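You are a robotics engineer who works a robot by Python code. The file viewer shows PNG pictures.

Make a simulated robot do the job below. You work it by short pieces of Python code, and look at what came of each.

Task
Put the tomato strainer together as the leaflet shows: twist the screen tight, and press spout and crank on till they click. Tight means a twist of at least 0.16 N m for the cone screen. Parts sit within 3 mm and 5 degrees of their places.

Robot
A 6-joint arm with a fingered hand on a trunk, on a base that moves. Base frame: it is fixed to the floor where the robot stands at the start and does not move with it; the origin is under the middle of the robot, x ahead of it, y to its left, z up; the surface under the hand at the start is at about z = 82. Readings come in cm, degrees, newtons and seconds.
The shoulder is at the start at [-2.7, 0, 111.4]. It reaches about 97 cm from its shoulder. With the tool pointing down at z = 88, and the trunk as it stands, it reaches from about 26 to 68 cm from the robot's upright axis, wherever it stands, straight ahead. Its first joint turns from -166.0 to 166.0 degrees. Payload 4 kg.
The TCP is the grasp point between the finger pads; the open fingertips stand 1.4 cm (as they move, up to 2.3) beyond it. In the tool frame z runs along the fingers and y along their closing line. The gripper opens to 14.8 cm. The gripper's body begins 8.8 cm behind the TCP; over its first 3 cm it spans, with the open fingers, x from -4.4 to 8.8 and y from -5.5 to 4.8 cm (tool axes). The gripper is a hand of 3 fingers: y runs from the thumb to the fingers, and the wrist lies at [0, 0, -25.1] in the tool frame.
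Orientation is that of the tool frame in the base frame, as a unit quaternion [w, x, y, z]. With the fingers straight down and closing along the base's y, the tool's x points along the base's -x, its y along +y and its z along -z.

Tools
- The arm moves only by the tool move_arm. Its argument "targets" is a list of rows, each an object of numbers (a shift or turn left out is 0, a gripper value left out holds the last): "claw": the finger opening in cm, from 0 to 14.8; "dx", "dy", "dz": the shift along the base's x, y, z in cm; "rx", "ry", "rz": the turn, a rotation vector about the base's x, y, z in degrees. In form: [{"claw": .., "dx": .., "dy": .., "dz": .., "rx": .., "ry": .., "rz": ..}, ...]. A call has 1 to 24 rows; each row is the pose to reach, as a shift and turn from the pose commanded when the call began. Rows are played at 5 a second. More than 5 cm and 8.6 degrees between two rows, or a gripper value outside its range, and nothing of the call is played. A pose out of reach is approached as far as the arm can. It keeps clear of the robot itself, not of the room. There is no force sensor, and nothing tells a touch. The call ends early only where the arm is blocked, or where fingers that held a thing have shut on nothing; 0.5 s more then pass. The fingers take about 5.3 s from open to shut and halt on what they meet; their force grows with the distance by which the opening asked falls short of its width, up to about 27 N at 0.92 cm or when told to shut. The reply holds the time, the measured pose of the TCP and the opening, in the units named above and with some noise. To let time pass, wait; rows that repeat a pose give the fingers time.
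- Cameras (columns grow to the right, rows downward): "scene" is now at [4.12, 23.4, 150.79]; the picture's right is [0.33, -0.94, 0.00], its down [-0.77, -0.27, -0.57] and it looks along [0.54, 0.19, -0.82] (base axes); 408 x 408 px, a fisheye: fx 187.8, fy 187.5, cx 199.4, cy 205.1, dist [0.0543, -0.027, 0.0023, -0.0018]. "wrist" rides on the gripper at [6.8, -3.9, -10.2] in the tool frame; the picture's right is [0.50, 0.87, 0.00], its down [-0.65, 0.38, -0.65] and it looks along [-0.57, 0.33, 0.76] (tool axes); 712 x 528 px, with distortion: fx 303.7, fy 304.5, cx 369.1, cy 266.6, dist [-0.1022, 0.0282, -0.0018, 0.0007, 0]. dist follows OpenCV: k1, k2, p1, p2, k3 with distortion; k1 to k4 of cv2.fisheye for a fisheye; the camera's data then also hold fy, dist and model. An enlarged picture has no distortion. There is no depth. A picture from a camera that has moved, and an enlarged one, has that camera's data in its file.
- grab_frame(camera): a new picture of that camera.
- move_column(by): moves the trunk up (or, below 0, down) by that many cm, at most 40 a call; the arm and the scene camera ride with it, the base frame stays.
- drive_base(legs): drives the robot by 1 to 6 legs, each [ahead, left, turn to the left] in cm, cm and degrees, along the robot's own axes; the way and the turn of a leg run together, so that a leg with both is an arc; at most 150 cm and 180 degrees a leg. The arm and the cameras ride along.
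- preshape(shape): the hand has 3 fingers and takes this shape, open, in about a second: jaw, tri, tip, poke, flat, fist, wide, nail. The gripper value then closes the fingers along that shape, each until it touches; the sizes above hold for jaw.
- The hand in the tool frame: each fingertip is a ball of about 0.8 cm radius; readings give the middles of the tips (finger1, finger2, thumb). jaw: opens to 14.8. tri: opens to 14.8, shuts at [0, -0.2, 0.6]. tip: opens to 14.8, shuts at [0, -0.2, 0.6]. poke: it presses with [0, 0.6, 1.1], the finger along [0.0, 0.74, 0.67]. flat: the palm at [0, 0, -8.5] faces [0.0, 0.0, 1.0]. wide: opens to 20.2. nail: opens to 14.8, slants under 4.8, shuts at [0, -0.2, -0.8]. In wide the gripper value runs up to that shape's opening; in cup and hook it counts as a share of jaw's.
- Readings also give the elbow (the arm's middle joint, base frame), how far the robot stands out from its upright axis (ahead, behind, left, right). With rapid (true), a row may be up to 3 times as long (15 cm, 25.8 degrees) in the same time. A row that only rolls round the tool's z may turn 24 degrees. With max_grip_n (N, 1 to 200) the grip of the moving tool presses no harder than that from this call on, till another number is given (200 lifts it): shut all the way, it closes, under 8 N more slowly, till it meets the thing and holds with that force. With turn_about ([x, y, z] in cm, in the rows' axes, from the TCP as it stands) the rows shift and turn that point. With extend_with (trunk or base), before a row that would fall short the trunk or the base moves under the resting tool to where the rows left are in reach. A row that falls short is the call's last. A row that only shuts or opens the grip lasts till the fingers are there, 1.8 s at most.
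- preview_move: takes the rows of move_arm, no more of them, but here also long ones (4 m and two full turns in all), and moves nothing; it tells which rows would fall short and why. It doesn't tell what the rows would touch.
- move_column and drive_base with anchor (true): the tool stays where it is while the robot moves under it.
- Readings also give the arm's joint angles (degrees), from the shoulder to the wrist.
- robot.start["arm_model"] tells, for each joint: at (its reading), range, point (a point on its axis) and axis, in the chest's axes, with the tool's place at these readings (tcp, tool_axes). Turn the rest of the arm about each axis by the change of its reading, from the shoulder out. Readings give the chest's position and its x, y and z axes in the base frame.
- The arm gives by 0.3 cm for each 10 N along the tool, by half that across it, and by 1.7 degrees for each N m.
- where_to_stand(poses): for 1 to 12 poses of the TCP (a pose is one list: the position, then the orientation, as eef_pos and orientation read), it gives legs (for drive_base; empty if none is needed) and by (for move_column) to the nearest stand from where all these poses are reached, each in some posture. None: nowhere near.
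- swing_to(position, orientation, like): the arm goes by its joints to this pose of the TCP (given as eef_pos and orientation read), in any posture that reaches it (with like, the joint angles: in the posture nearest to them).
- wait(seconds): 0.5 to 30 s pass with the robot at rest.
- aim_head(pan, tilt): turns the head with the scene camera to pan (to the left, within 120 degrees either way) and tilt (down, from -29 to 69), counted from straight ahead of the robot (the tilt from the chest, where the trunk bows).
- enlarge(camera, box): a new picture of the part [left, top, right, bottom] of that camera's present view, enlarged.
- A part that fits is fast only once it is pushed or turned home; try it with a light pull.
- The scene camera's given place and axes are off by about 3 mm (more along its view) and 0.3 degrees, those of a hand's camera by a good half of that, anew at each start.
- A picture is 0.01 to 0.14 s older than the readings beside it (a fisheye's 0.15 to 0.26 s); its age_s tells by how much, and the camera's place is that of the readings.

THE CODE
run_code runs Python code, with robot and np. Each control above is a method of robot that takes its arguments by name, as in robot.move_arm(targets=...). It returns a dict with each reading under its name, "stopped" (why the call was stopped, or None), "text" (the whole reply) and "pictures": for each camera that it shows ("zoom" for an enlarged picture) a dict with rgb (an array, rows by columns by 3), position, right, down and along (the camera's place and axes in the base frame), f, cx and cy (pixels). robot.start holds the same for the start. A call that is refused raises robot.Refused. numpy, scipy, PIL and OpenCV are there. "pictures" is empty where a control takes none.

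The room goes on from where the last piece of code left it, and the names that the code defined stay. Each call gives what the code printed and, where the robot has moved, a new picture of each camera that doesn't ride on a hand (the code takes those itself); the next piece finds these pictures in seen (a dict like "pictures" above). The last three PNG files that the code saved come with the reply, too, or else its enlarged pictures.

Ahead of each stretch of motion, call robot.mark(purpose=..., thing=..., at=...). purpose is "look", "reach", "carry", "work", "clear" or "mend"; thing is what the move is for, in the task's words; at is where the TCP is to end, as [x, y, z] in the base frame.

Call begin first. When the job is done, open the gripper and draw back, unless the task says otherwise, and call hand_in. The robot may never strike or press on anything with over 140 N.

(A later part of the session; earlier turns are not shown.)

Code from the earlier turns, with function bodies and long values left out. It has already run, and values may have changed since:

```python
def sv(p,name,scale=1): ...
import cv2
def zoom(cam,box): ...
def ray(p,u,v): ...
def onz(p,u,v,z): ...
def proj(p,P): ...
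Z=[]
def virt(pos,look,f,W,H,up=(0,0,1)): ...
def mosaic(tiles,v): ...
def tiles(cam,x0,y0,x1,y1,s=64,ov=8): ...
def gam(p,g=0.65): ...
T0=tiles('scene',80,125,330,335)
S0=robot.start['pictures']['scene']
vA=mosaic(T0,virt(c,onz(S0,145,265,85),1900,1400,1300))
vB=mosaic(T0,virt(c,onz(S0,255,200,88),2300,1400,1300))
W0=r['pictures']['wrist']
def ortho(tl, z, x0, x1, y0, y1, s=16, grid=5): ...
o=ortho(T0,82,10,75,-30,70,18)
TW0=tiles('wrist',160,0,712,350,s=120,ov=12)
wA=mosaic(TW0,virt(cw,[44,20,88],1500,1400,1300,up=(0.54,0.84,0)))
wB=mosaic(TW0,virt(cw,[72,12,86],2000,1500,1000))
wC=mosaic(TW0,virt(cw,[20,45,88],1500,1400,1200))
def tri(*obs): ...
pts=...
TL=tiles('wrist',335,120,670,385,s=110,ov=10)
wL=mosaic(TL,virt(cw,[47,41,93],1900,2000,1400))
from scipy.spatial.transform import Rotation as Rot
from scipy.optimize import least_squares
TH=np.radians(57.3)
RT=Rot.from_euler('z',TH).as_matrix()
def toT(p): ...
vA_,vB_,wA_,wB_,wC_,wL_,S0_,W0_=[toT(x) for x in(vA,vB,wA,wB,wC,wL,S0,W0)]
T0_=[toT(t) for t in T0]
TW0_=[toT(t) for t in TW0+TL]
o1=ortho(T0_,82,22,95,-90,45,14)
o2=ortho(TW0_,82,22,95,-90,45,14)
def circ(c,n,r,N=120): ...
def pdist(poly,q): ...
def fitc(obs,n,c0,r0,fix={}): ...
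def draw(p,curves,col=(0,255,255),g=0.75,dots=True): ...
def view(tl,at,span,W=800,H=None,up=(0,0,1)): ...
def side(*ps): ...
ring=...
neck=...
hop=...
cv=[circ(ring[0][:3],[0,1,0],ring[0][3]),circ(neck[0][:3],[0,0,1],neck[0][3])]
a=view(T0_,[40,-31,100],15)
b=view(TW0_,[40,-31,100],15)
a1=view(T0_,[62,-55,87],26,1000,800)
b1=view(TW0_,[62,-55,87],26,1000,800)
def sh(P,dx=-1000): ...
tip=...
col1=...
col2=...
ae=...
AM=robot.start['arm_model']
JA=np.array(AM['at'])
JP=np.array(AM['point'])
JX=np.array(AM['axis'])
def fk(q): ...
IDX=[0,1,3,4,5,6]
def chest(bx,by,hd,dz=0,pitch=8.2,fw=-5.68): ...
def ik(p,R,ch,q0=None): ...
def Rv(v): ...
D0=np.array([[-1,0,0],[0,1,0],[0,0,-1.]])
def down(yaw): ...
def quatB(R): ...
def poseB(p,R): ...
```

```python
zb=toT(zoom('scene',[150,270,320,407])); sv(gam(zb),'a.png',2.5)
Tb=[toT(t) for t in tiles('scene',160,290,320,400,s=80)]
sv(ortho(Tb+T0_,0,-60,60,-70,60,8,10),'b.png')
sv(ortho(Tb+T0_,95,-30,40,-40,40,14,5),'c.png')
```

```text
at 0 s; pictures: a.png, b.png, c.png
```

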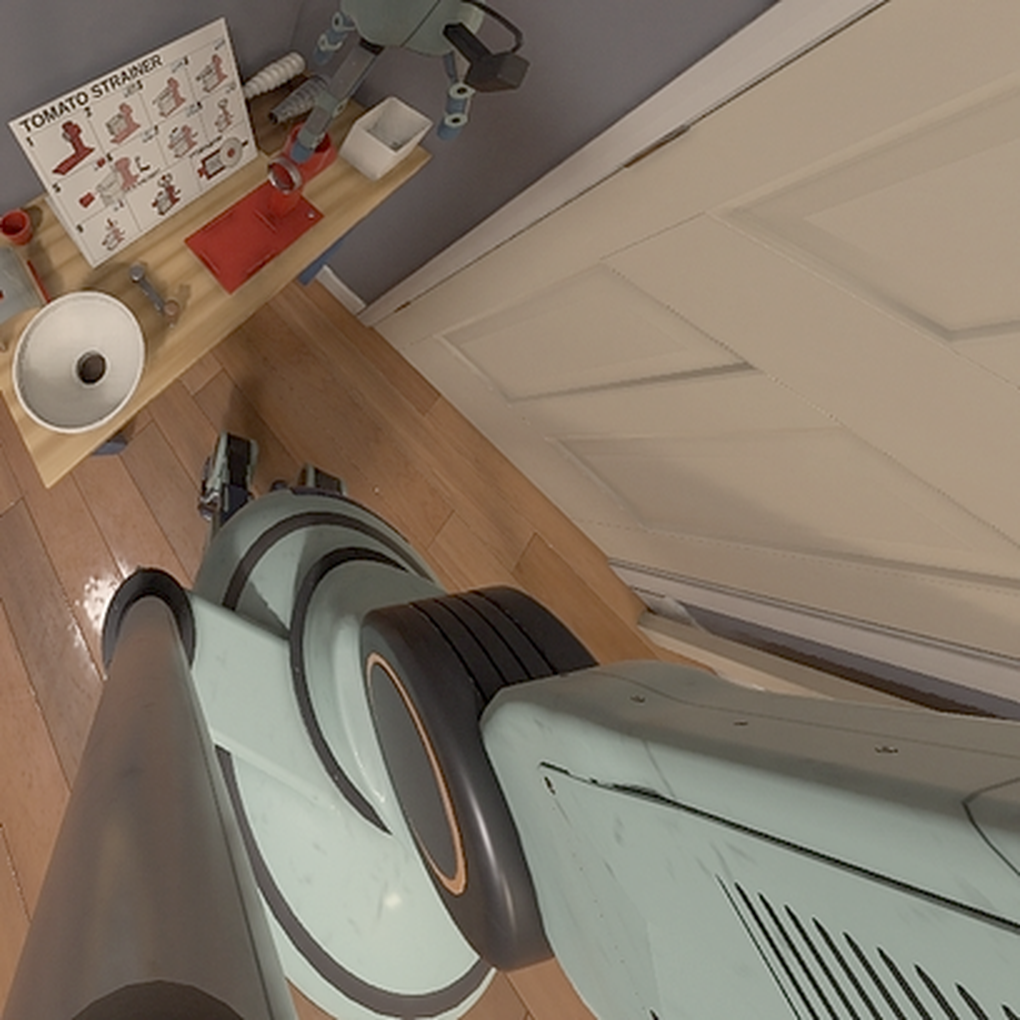

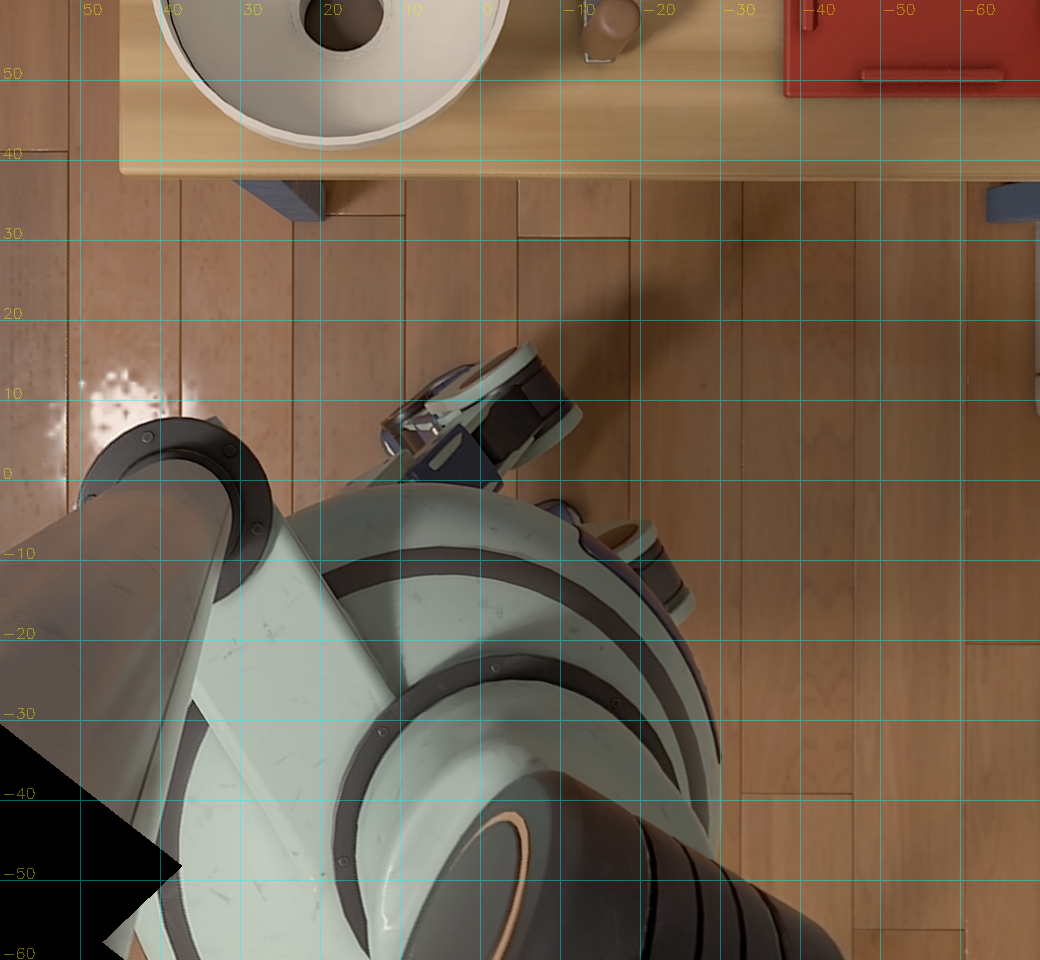

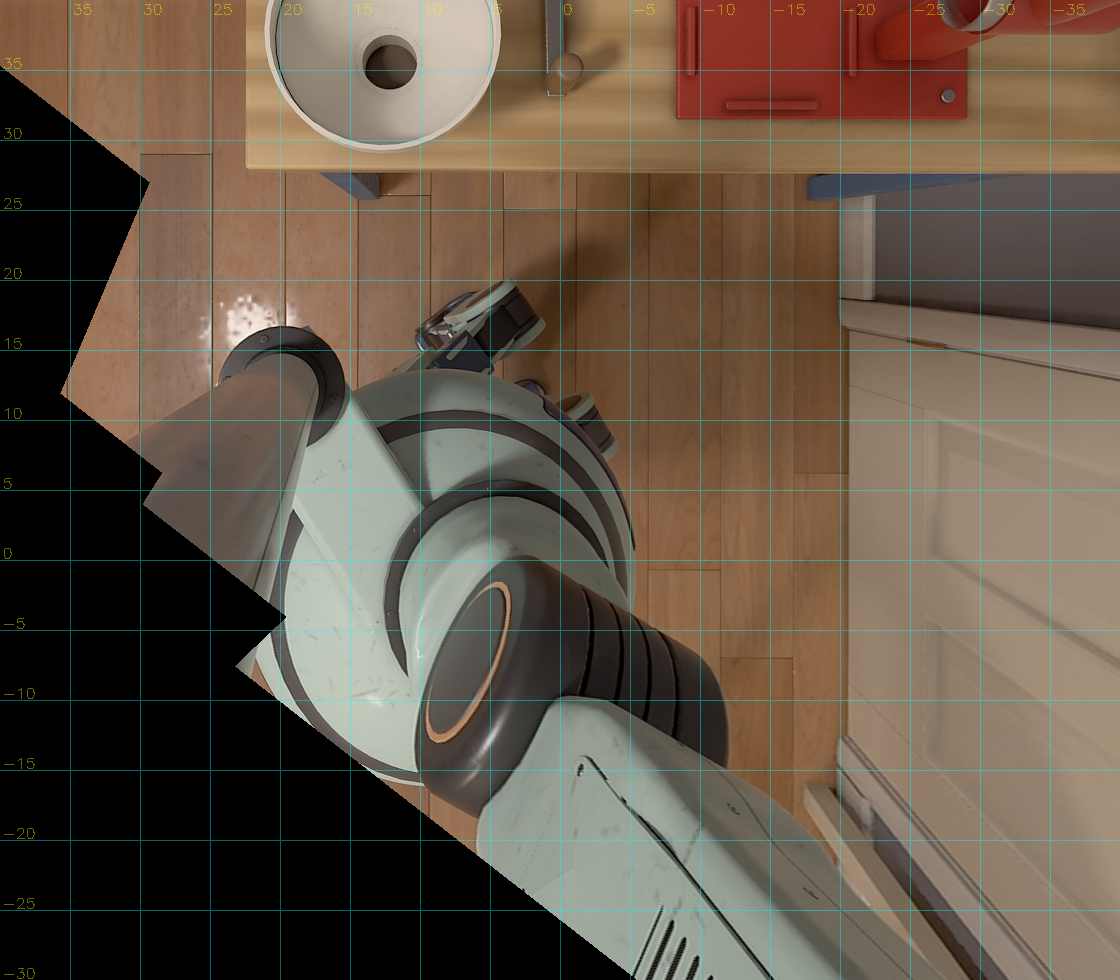

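```python
r=robot.grab_frame(camera='scene'); print(r.keys(), r['text'])
ch=chest(1.7,-22,0)
def chk(name,p,R,q0=None):
    q,e,P=ik(p,R,ch,q0); print('%-14s'%name,np.round(q),round(e,2),'elbow',P[3],'wrist',P[5]); return q
q=chk('start',[37.4,-6,123.85],down(0))
q1=chk('tub',[37.7,-59,90],down(-90),q); q1=chk('tub',[37.7,-59,90],down(-179),q1)
chk('tub0',[37.7,-59,90],down(0),q)
chk('tub place',[40,-20,91],down(-179),q1)
q=chk('auger',[65.4,-48,88],Rv([0,-12,0])@down(-90),q)
chk('auger in',[40,-8,99],Rv([0,-12,0])@down(-90),q)
chk('screen',[55.7,-52,88],down(-90),q)
for a in(50,30,0,-30,-40): chk('twist %d'%a,[40,-19,99],Rv([0,a,0])@down(-90),q)
chk('spout',[67,11.5,85],Rv([0,-15,0])@down(-30))
```

```text
dict_keys(['stopped', 'text', 'taken', 'pictures']) taken
start          [-26.  -3.   0.  91.  -4.  85. -64.] 0.0 elbow [  6.1  -21.13 148.25] wrist [ 37.39  -6.   148.92]
tub            [ 44.  34.   0.  96.   8.  44. -50.] 0.0 elbow [ 20.19 -38.9  137.4 ] wrist [ 37.7  -59.   115.07]
tub            [44. 34.  0. 96.  8. 44. 39.] 0.0 elbow [ 20.19 -38.9  137.4 ] wrist [ 37.7  -59.   115.07]
tub0           [  44.   34.    0.   96.    8.   44. -140.] 0.0 elbow [ 20.19 -38.9  137.4 ] wrist [ 37.7  -58.99 115.07]
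tub place      [ -3.  17.   0. 123.  -1.  32.  93.] 0.0 elbow [ 18.58 -21.26 143.43] wrist [ 39.99 -20.   116.07]
auger          [ 23.  53.   0.  59.  10.  50. -29.] 0.0 elbow [ 31.1  -34.76 126.22] wrist [ 60.19 -48.   112.52]
auger in       [-23.   6.   0. 125. -15.  31.  34.] 0.0 elbow [ 11.35 -19.01 146.72] wrist [ 34.78  -8.   123.52]
screen         [ 28.  49.   0.  67.   5.  57. -31.] 0.0 elbow [ 28.9  -36.54 128.93] wrist [ 55.7  -52.   113.07]
twist 50       [ -3.  40.   0.  79.   2. 102.   3.] 0.0 elbow [ 29.56 -20.62 133.21] wrist [ 59.2  -19.   115.12]
twist 30       [-3. 27.  0. 95.  1. 80.  3.] 0.0 elbow [ 23.53 -20.82 139.81] wrist [ 52.53 -19.   120.71]
twist 0        [ -4.   8.   0. 119.  -1.  44.   5.] 0.0 elbow [ 13.22 -21.29 146.13] wrist [ 40.   -19.   124.07]
twist -30      [ -6.  -3.   0. 143. -68.   4.  73.] 0.0 elbow [  6.37 -21.77 148.21] wrist [ 27.46 -19.   120.71]
twist -40      [ -7.  -2.   0. 150.  19. -17. -14.] 0.0 elbow [  6.49 -21.72 148.18] wrist [ 23.88 -19.   118.2 ]
spout          [-29.  65.   0.  41. -13.  54. -25.] 0.0 elbow [ 31.58  -4.96 119.28] wrist [ 60.51  11.5  109.21]
at 0 s; pictures: none, as the robot has not moved
```

```python
def poseT(r):
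    q=r['orientation']; return RT.T@np.array(r['eef_pos']),RT.T@Rot.from_quat([q[1],q[2],q[3],q[0]]).as_matrix()
def inTool(p,pose):
    P,R=pose; q=dict(p); q['position']=R.T@(p['position']-P)
    for k in('right','down','along'): q[k]=R.T@p[k]
    return q
def onp(p,u,v,ax,val):
    o,d=ray(p,u,v); return o+d*(val-o[ax])/d[ax]
pose0=poseT(robot.start); Wt=inTool(W0_,pose0); print(Wt['position'],Wt['right'],Wt['down'],Wt['along'])
St=inTool(vB_,pose0)
print(tri((Wt,309/2,302/2),(St,1337,168)),tri((Wt,270/2,453/2),(St,1305,22)))
print(tri((Wt,1172/2,305/2),(St,771,486)),tri((Wt,1222/2,454/2),(St,808,281)))
print(proj(Wt,robot.start['fingertips'])*2)
# wall corner by azimuths
def az(obs):
    A=[];b=[]
    for p,u,v in obs:
        o,d=ray(p,u,v); n=np.array([-d[1],d[0]]); n/=np.linalg.norm(n); A.append(n); b.append(n@o[:2])
    return np.linalg.lstsq(np.array(A),np.array(b),rcond=None)[0]
print('corner',az([(a1,441,90),(b1,577,70)]), onp(b1,577,70,0,74.5),onp(a1,441,90,0,74.5))
oa=ortho(TW0_,83.3,31,49,-30,-10,45,1); ob=ortho(T0_,83.3,31,49,-30,-10,45,1); sv(side(oa,ob),'a.png')
oa=ortho(TW0_,91.4,30,46,-69,-50,45,1); ob=ortho(T0_,91.4,30,46,-69,-50,45,1); sv(side(oa,ob),'b.png')
Th=[toT(t) for t in tiles('scene',250,20,360,200,s=70)]
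hv=view(Th,pose0[0]+[0,0,14],36,1000,1100); sv(gam(hv),'c.png')
```

```text
[  6.74  -4.   -10.34] [ 0.5   0.87 -0.  ] [-0.66  0.38 -0.65] [-0.56  0.33  0.76]
(array([ 0.63, -8.18, -1.11]), [0.09, 0.09]) (array([-0.31, -7.37, -3.56]), [0.08, 0.08])
(array([ 7.4 ,  3.15, -1.58]), [0.05, 0.05]) (array([ 6.44,  2.53, -4.81]), [0.06, 0.06])
[[1123.61  300.19]
 [ 742.81  694.83]
 [ 359.91  300.29]]
corner [ 74.08 -70.94] [ 74.5  -71.41  82.93] [ 74.5  -71.59  82.1 ]
at 0 s; pictures: a.png, b.png, c.png
```

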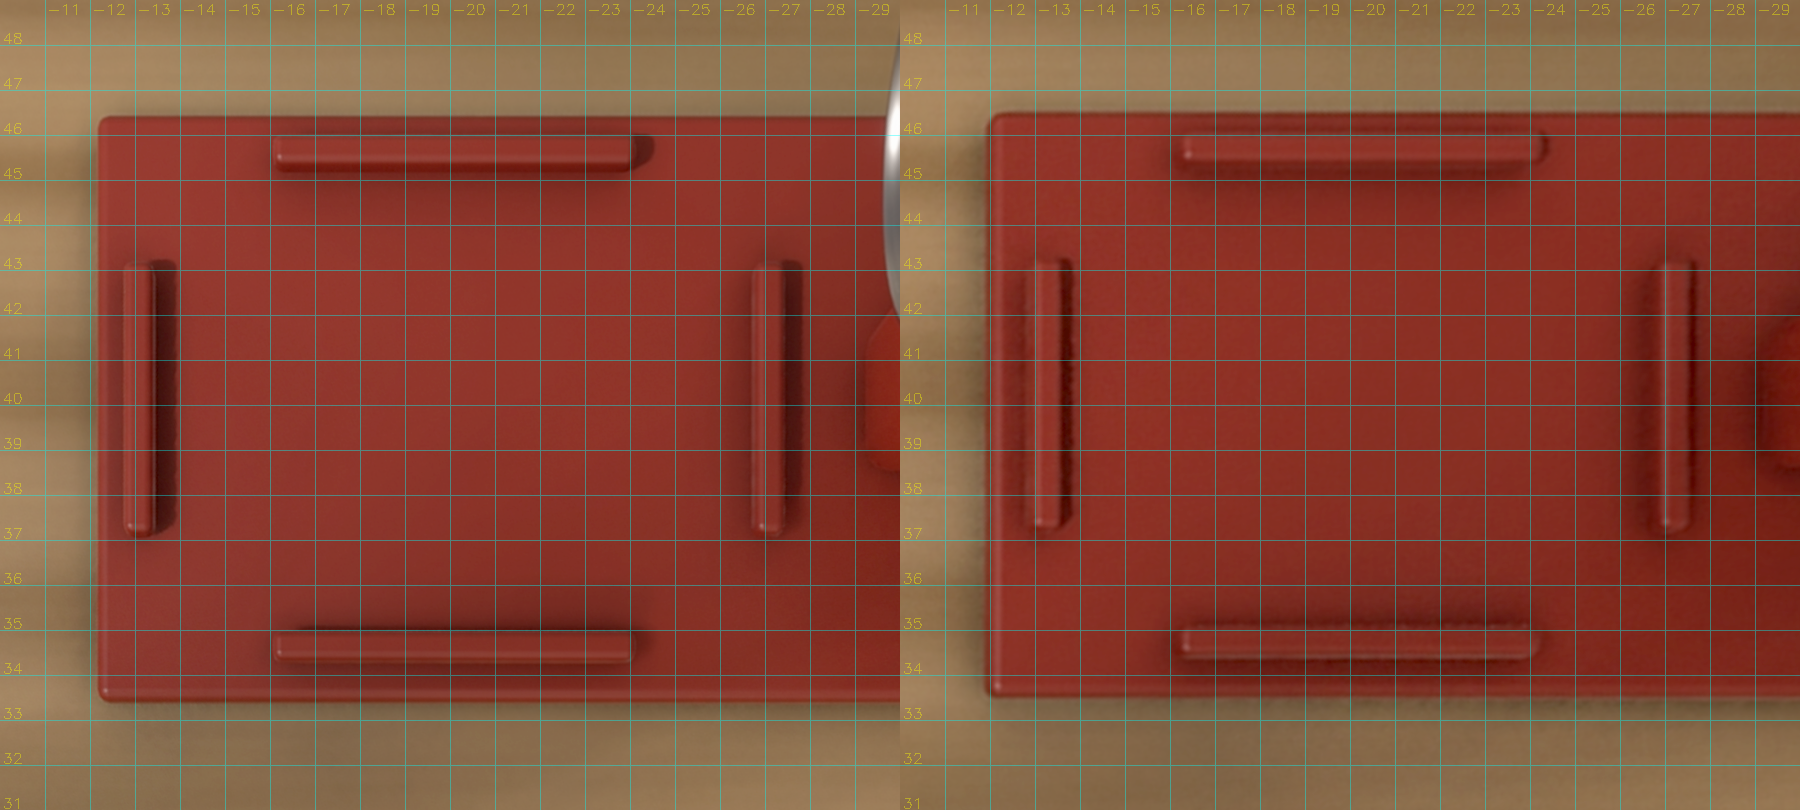

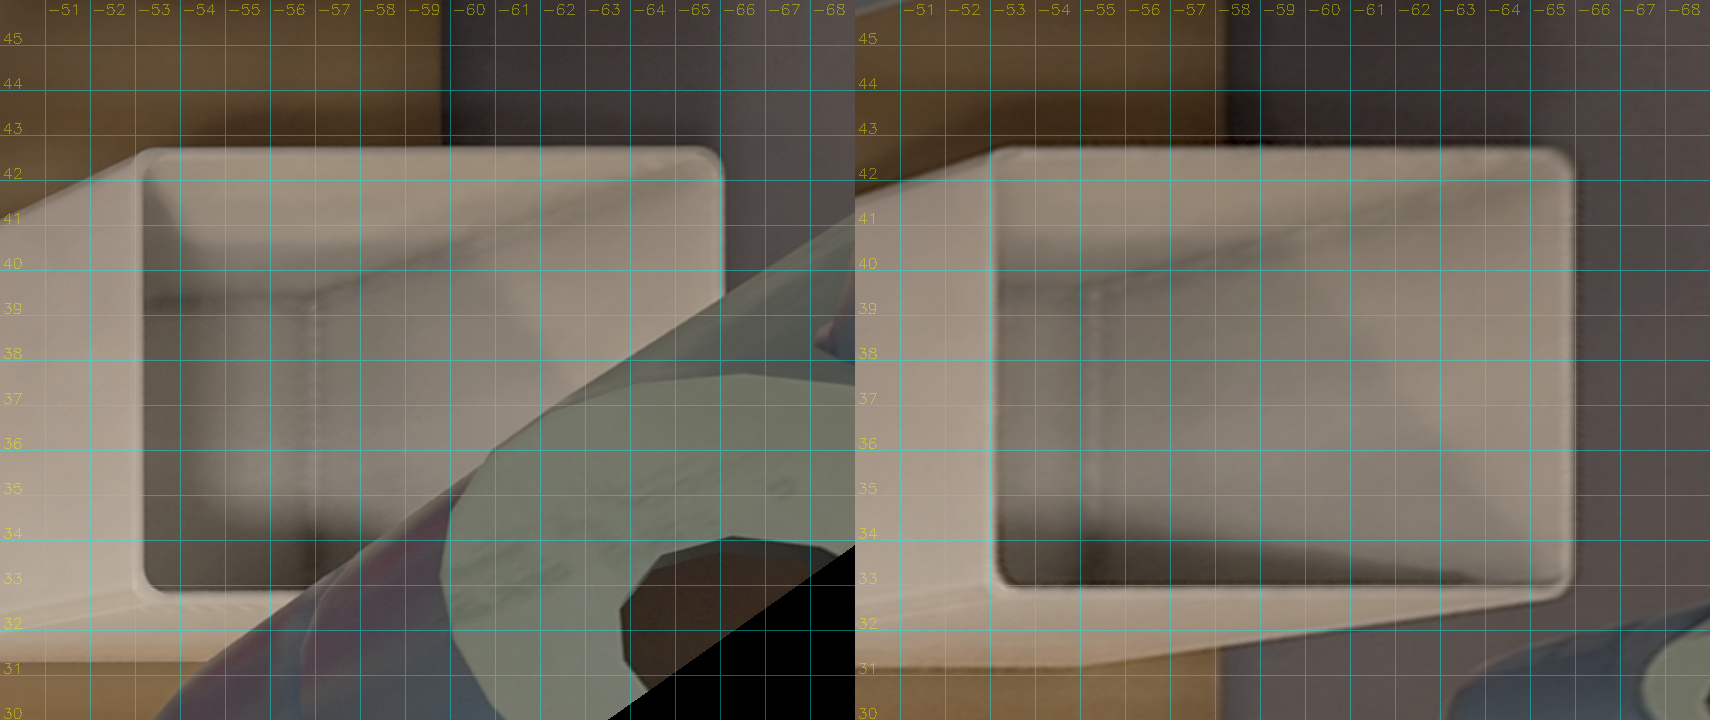

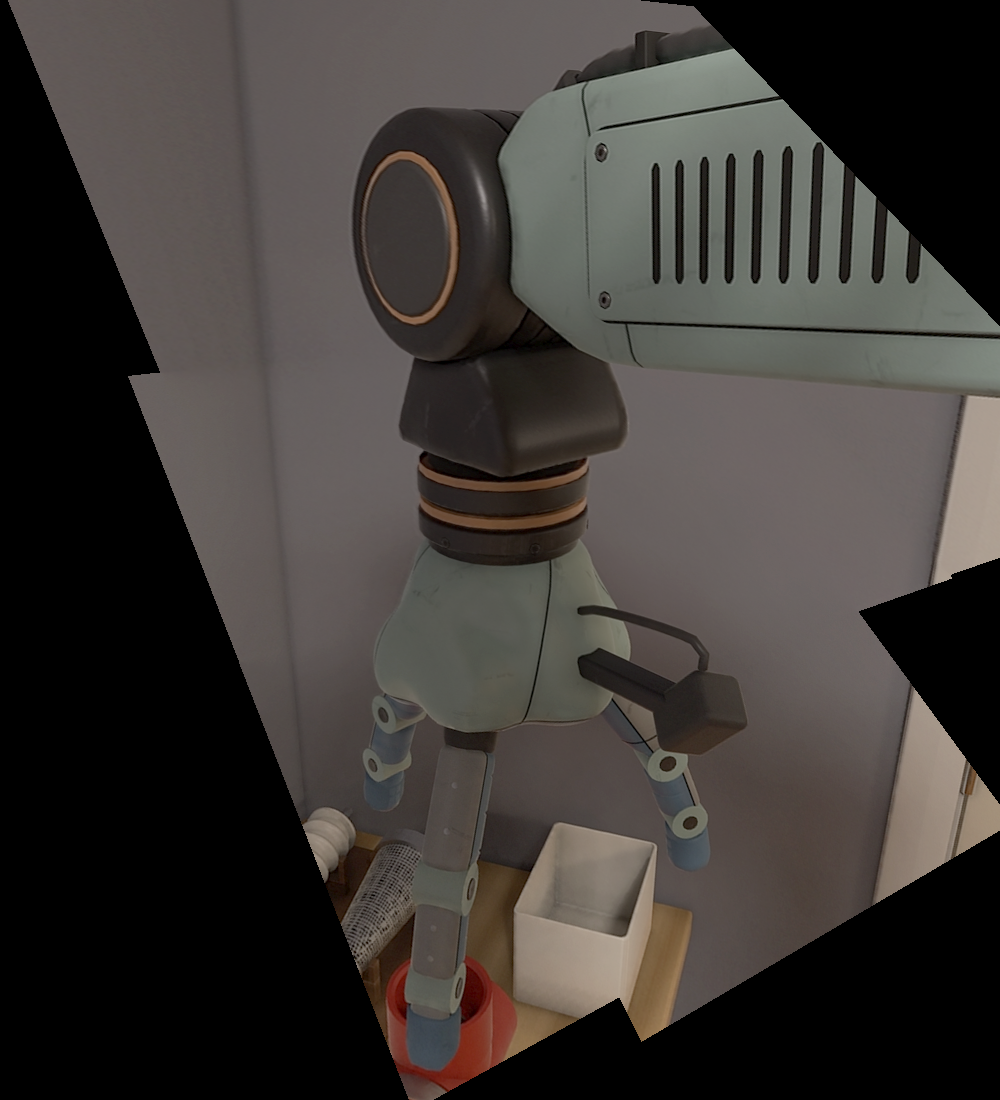

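```python
from scipy.spatial.transform import Slerp
ST={'cmd':pose0,'claw':14.8,'r':robot.start}
def fl(v): return [float(a) for a in v]
def mark(purpose,thing,at): robot.mark(purpose=purpose,thing=thing,at=fl(np.round(RT@np.array(at,float),2)))
def upd(r,reset=False,quiet=False):
    ST['r']=r; ST['pose']=poseT(r)
    if reset or r['stopped']: ST['cmd']=ST['pose']
    p,R=ST['pose']; e=np.degrees(Rot.from_matrix(R@ST['cmd'][1].T).as_rotvec())
    if not quiet: print('t',r['t'],'stopped',r['stopped'],'| p',p,'err',p-ST['cmd'][0],'rot err',e,'| w',r['gripper_width'],'tips',r['fingertips'],'| q',r['joint angles'],'base',r['robot x, y, heading'],'chest',r['chest position'])
    if r['stopped']: print(r['text'])
    return r
def rows_of(poses):
    p0,R0=ST['cmd']; out=[]
    for p,R,c in poses:
        d=RT@(np.array(p)-p0); w=RT@np.degrees(Rot.from_matrix(R@R0.T).as_rotvec())
        row=dict(zip(('dx','dy','dz','rx','ry','rz'),fl(np.round(np.r_[d,w],3))))
        if c is not None: row['claw']=float(round(c,2))
        out.append(row)
    return out
def plan(wps,v=4.0,w=7.5,blend=6.0,acc=3,dec=4):
    # waypoints (p,R,claw) in the table frame -> smooth rows
    P=[ST['cmd'][0]]; Rs=[ST['cmd'][1]]; C=[ST['claw']]; anyc=False
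    for wp in wps:
        wp=list(wp)+[None]*(3-len(wp))
        P.append(P[-1] if wp[0] is None else np.array(wp[0],float)); Rs.append(Rs[-1] if wp[1] is None else wp[1]); C.append(C[-1] if wp[2] is None else wp[2]); anyc|=wp[2] is not None
    n=len(P)-1; sl=Slerp(np.arange(n+1),Rot.from_matrix(np.array(Rs))); X=np.c_[np.array(P),np.arange(n+1)]
    D=[X[0]]
    for i in range(1,n):
        l0=max(np.linalg.norm(P[i]-P[i-1]),1e-6); l1=max(np.linalg.norm(P[i+1]-P[i]),1e-6)
        a=X[i]+(X[i-1]-X[i])*min(.5,blend/l0); b=X[i]+(X[i+1]-X[i])*min(.5,blend/l1)
        s=D[-1]; D+=[s+(a-s)*t for t in np.linspace(0,1,20)[1:]]
        D+=[(1-t)**2*a+2*t*(1-t)*X[i]+t*t*b for t in np.linspace(0,1,20)[1:]]
    s=D[-1]; D+=[s+(X[-1]-s)*t for t in np.linspace(0,1,20)[1:]]
    D=np.array(D); D[:,3]=np.clip(D[:,3],0,n); Rr=sl(D[:,3])
    ds=np.maximum(np.linalg.norm(np.diff(D[:,:3],axis=0),axis=1)/v,np.degrees((Rr[1:]*Rr[:-1].inv()).magnitude())/w)+1e-9
    S=np.r_[0,np.cumsum(ds)]; N=1
    while True:
        k=np.arange(N); sp=np.minimum(1,np.minimum((k+1)/acc,(N-k)/dec))
        if sp.sum()>=S[-1]: break
        N+=1
    ss=np.cumsum(sp)/sp.sum()*S[-1]; out=[]
    for s in ss:
        x=np.array([np.interp(s,S,D[:,j]) for j in range(4)])
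        out.append((x[:3],sl(min(x[3],n)).as_matrix(),np.interp(x[3],np.arange(n+1),C) if anyc else None))
    return out
def play(poses,**kw):
    nch=int(np.ceil(len(poses)/24)); L=int(np.ceil(len(poses)/nch))
    for i in range(0,len(poses),L):
        part=poses[i:i+L]; r=robot.move_arm(targets=rows_of(part),**kw)
        ST['cmd']=(np.array(part[-1][0],float),part[-1][1])
        if part[-1][2] is not None: ST['claw']=part[-1][2]
        upd(r)
        if r['stopped']: raise RuntimeError('stopped')
    return r
def go(wps,kw={},**k):
    ps=plan(wps,**k); print(len(ps),'rows'); return play(ps,**kw)
def claw(c,n=1,**kw): return play([(ST['cmd'][0],ST['cmd'][1],c)]*n,**kw)
def prev(wps,**k):
    ps=plan(wps,**k); print(len(ps),'rows'); ix=np.unique(np.linspace(0,len(ps)-1,min(24,len(ps))).round().astype(int))
    print(robot.preview_move(targets=rows_of([ps[i] for i in ix]))['text'])
def frame(cam): return toT(robot.grab_frame(camera=cam)['pictures'][cam])
def shot(cam,at,span,W=900,H=None,up=(0,0,1),f0=None):
    # sharp virtual view centred on a point
    f=f0 or frame(cam); H=H or W; c=f['position']; d=np.linalg.norm(np.array(at)-c); v=virt(c,at,W*d/span,W,H,up)
    B=np.array([ray(v,u,vv)[1]*10+c for u in np.linspace(0,W,5) for vv in np.linspace(0,H,5)]); q=proj(f,B)
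    h,w=f['rgb'].shape[:2]; x0,y0=np.maximum(q.min(0)-3,0); x1,y1=np.minimum(q.max(0)+3,[w,h])
    mag=min(6,v['f']/f['f']); s=int(min(h,max(h/mag,60)))
    if x1-x0<s: x0=np.clip((x0+x1-s)/2,0,w-s); x1=x0+s
    if y1-y0<s: y0=np.clip((y0+y1-s)/2,0,h-s); y1=y0+s
    tl=[toT(t) for t in tiles(cam,x0,y0,x1,y1,s=s,ov=int(s*.15))]
    o=mosaic(tl,v); o['tiles']=tl; o['pose']=ST.get('pose'); return o
mark('reach','tub',[37.4,-6,123.85])
r=robot.drive_base(legs=[[12.56,-19.28,57.3]]); upd(r,True); print(r['text'])
r=robot.aim_head(pan=-30,tilt=50); upd(r,True)
print(RT.T@np.r_[r['robot x, y, heading'][:2],0])
```

```text
t 3.0 stopped None | p [ 37.32  -5.45 123.92] err [0. 0. 0.] rot err [0. 0. 0.] | w 14.78 tips [[7.09, 4.17, 0.69], [-7.06, 4.16, 0.58], [-0.02, -8.21, 0.64]] | q [-26.1, -2.7, 0.0, 90.6, -3.6, 84.7, -63.8] base [19.02, -10.3, 57.4] chest [15.96, -15.0, 111.82]
t: 3.0
eef_pos: [24.75, 28.46, 123.92]
orientation: [0.001, -0.481, 0.877, 0.001]
gripper_width: 14.78
shape: jaw
fingertips: [[7.09, 4.17, 0.69], [-7.06, 4.16, 0.58], [-0.02, -8.21, 0.64]]
joint angles: [-26.1, -2.7, 0.0, 90.6, -3.6, 84.7, -63.8]
elbow: [20.95, -6.15, 148.16]
trunk travel left (down, up): [-26.4, 5.3]
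robot x, y, heading: [19.02, -10.3, 57.4]
stands out: [44.0, 28.5, 36.2, 26.0]
chest position: [15.96, -15.0, 111.82]
chest axes: [[0.532, 0.8346, -0.1425], [-0.8433, 0.5375, -0.0004], [0.0763, 0.1204, 0.9898]]
head pan, tilt: [19.4, 54.9]
t 4.6 stopped None | p [ 37.3   -5.4  123.88] err [0. 0. 0.] rot err [0. 0. 0.] | w 14.78 tips [[7.09, 4.17, 0.69], [-7.06, 4.16, 0.58], [-0.02, -8.21, 0.64]] | q [-26.0, -2.7, 0.0, 90.6, -3.6, 84.7, -63.8] base [19.05, -10.31, 57.4] chest [16.02, -15.1, 111.75]
[  1.62 -21.6    0.  ]
at 5 s; pictures: scene
```

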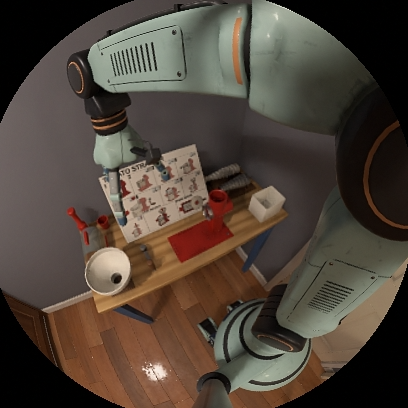

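```python
def rect(x0,x1,y0,y1,z):
    c=np.array([[x0,y0,z],[x1,y0,z],[x1,y1,z],[x0,y1,z],[x0,y0,z]],float); return np.vstack([np.linspace(c[i],c[i+1],40) for i in range(4)])
RING=circ([40.11,-26.92,98.08],[0,1,0],2.95); NECK=circ([40.18,-31.65,104.46],[0,0,1],3.19)
PLATE=rect(33.55,46.65,-37.6,-12.12,82.8); TUB0=rect(32.75,42.75,-66,-53,91.4)
s1=shot('scene',[42,-40,90],50,1700,1100); sv(draw(s1,[RING,NECK,PLATE,TUB0,circ(tip[0][:3],[0,1,0],tip[0][3]),circ(ae[0][:3],[0,1,0],ae[0][3])]),'a.png')
W1=frame('wrist'); sv(draw(W1,[RING,NECK,PLATE]),'b.png',2)
s1L=shot('scene',[55,12,88],34,1200,1200); w1L=shot('wrist',[60,14,88],30,1200,1200); sv(side(gam(s1L),gam(w1L)),'c.png',0.8)
w1C=shot('wrist',[43,-1.4,84],16,1000,1000,up=(1,0,0)); s1C=shot('scene',[41,-1.4,85],16,800,800)
```

```text
at 5 s; pictures: a.png, b.png, c.png
```

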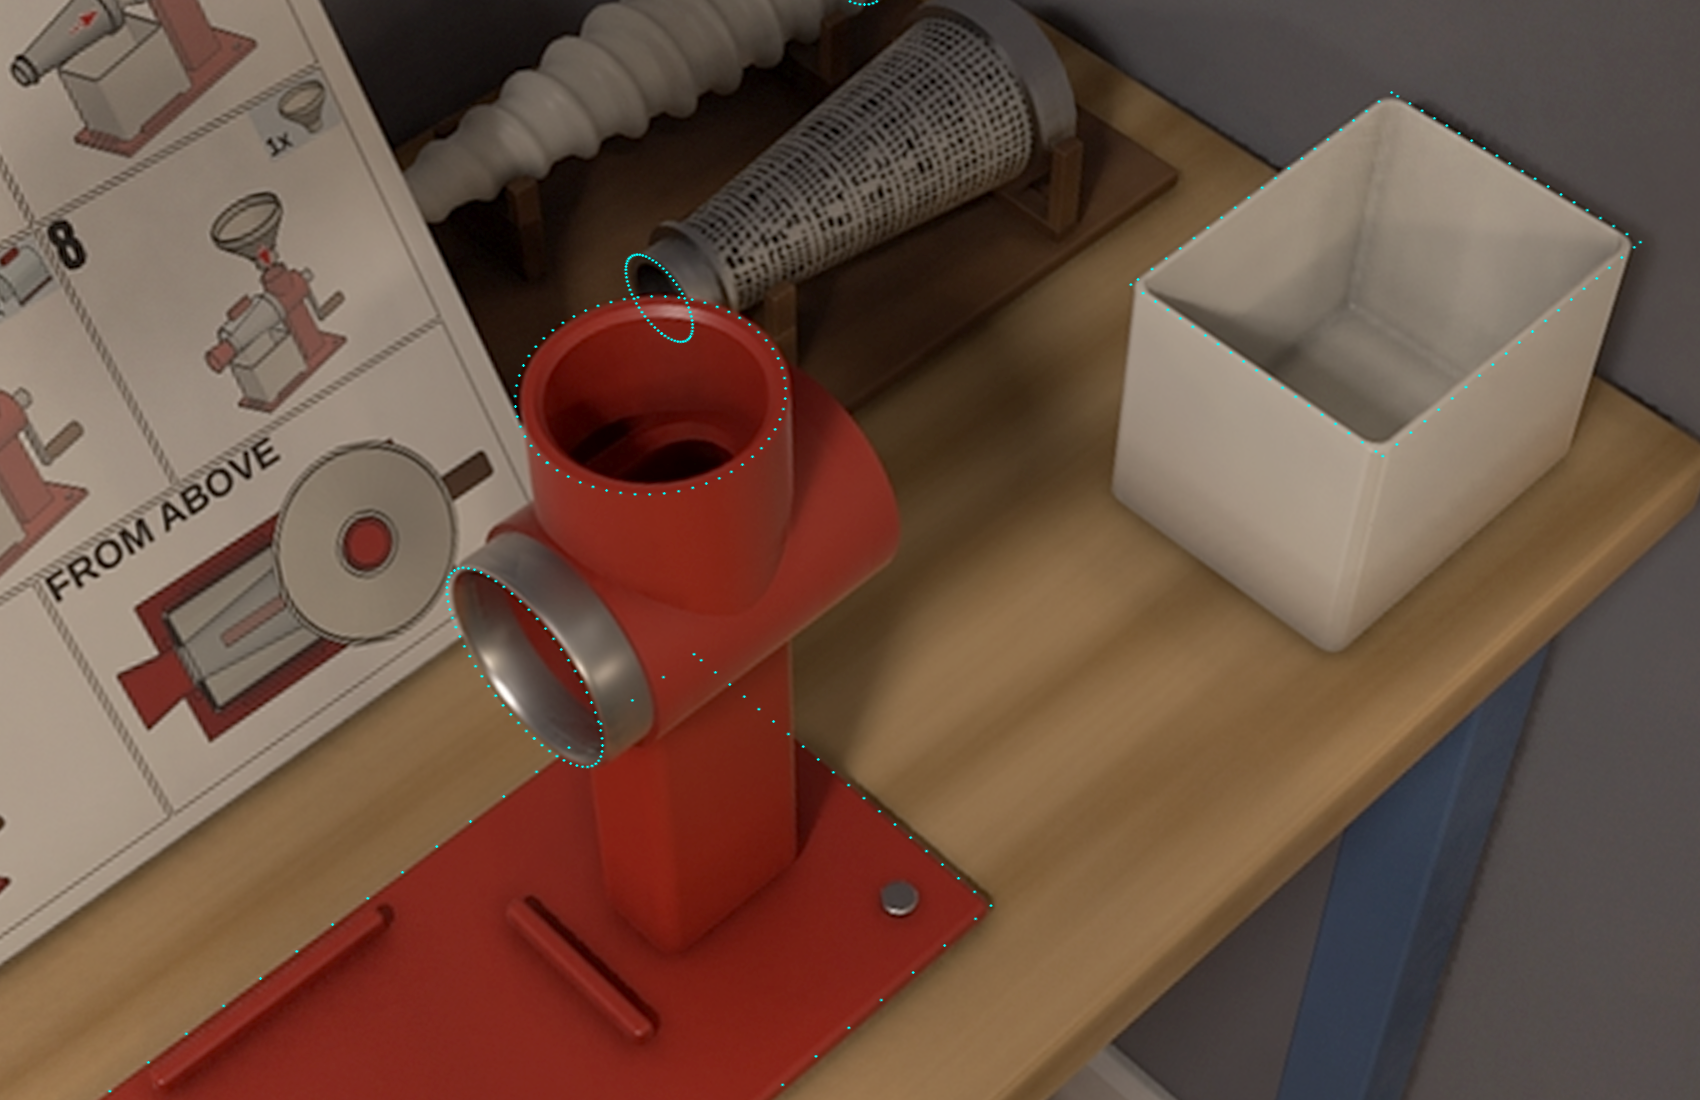

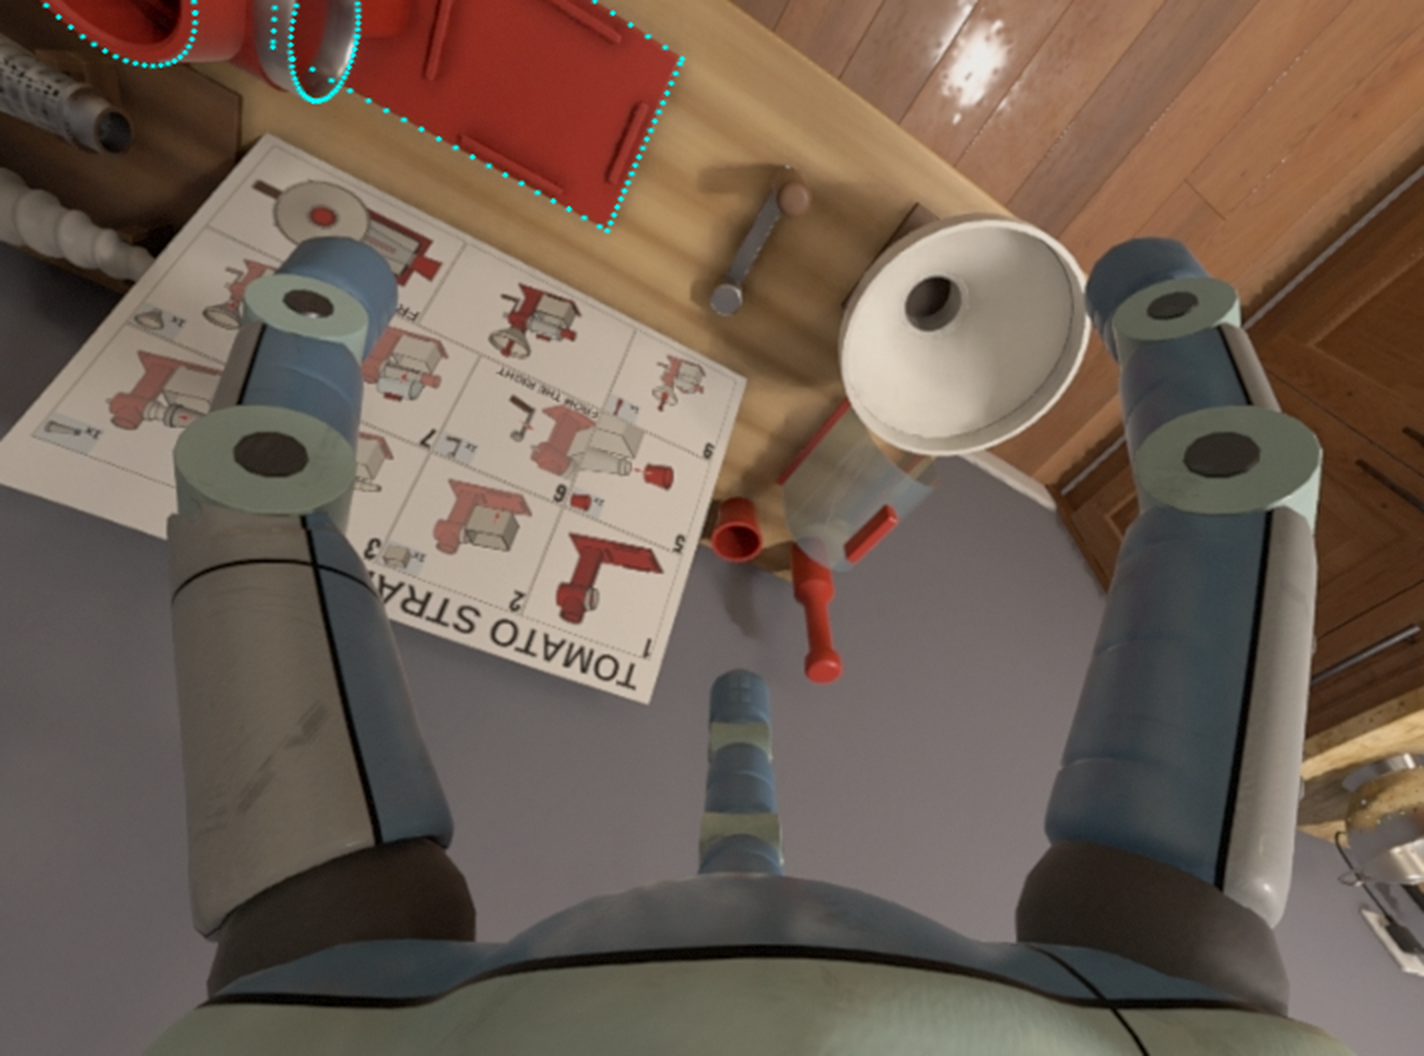

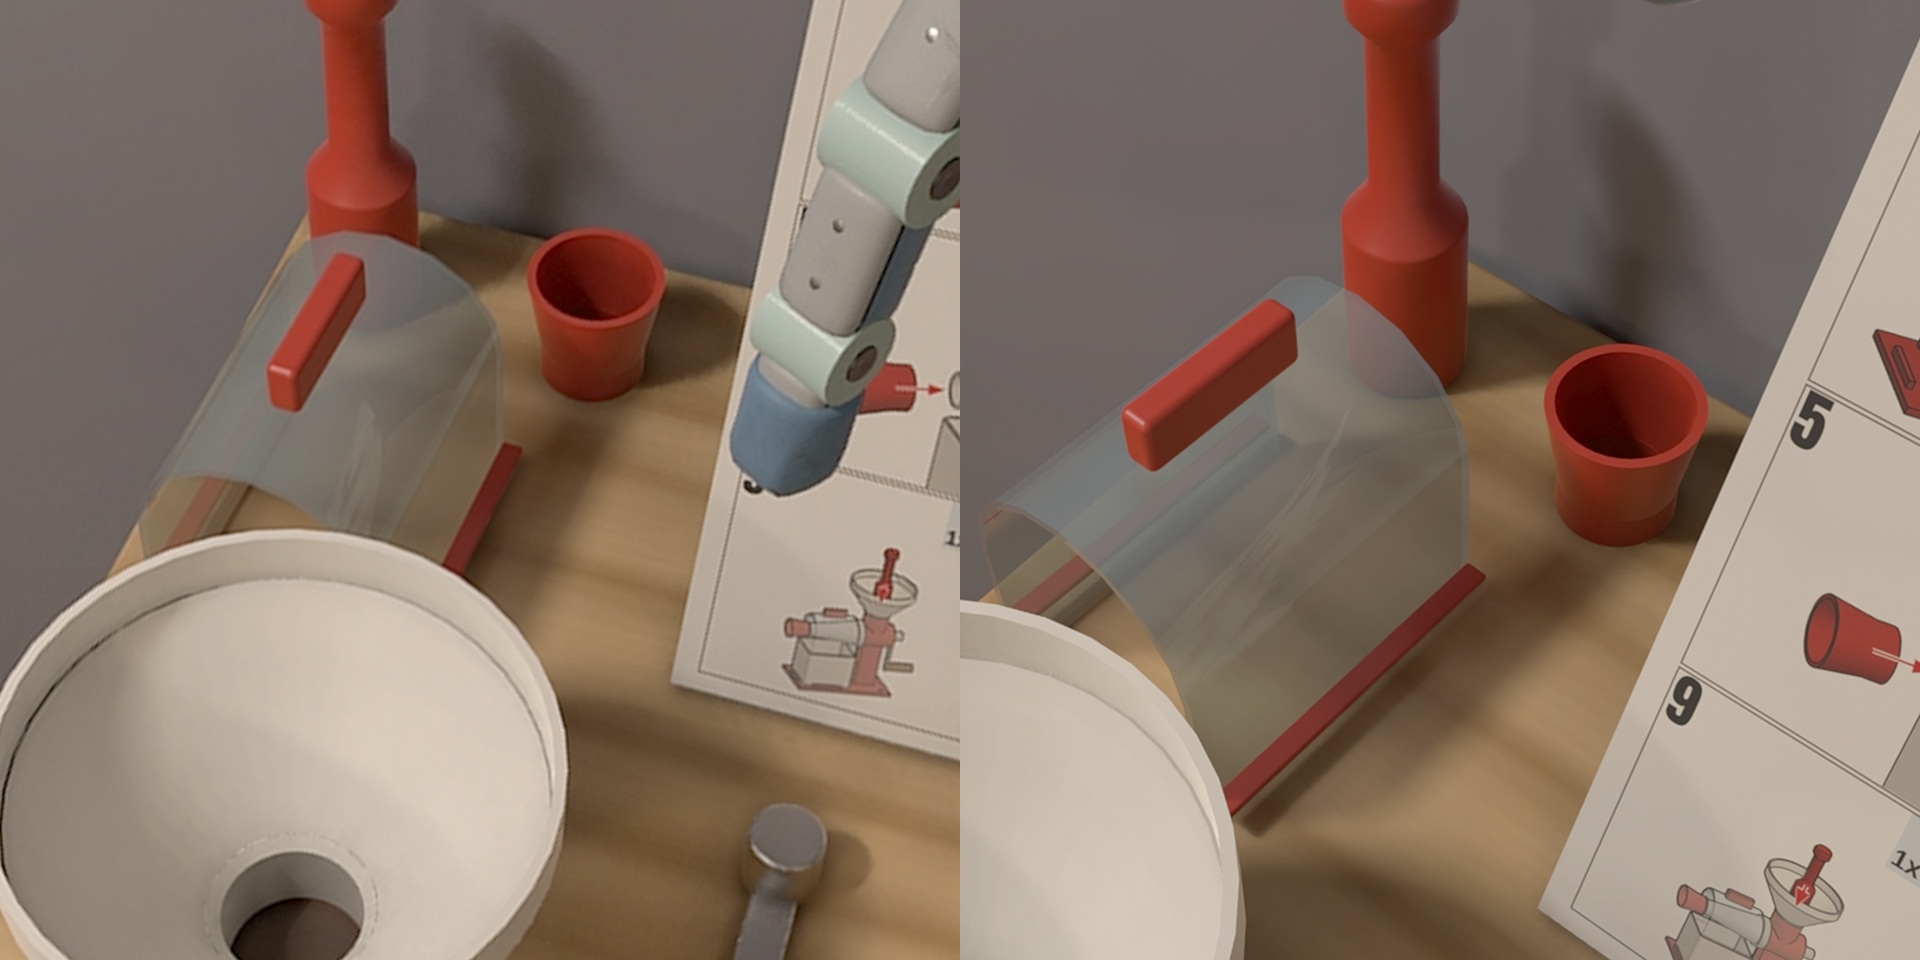

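```python
Rt=down(-60); Ptub=np.array([37.75,-58.9,91.2])
wps=[([37.6,-52,116],down(-50)),(Ptub+[0,0,12],Rt),(Ptub+[0,0,6],Rt)]
prev(wps,blend=12)
mark('reach','tub',Ptub)
go(wps,blend=12,v=4.2)
W2=frame('wrist'); sv(draw(W2,[TUB0]),'a.png',2)
w2A=shot('wrist',[61,-54,87],30,1600,1000); sv(gam(w2A),'b.png')
```

```text
20 rows
every row is in reach
fingertips at the last pose, as now bent (base frame): [[63.2, 4.4, 96.6], [77.4, 3.7, 96.6], [69.7, -8.3, 96.6]]
19 rows
t 8.9 stopped None | p [ 37.55 -59.02  97.06] err [-0.2  -0.12 -0.14] rot err [0.14 0.22 0.18] | w 14.78 tips [[7.09, 4.17, 0.69], [-7.06, 4.16, 0.58], [-0.02, -8.21, 0.64]] | q [45.7, 28.5, 0.0, 93.1, 7.4, 53.1, -79.8] base [19.05, -10.31, 57.4] chest [16.02, -15.1, 111.76]
at 9 s; pictures: scene, a.png, b.png
```

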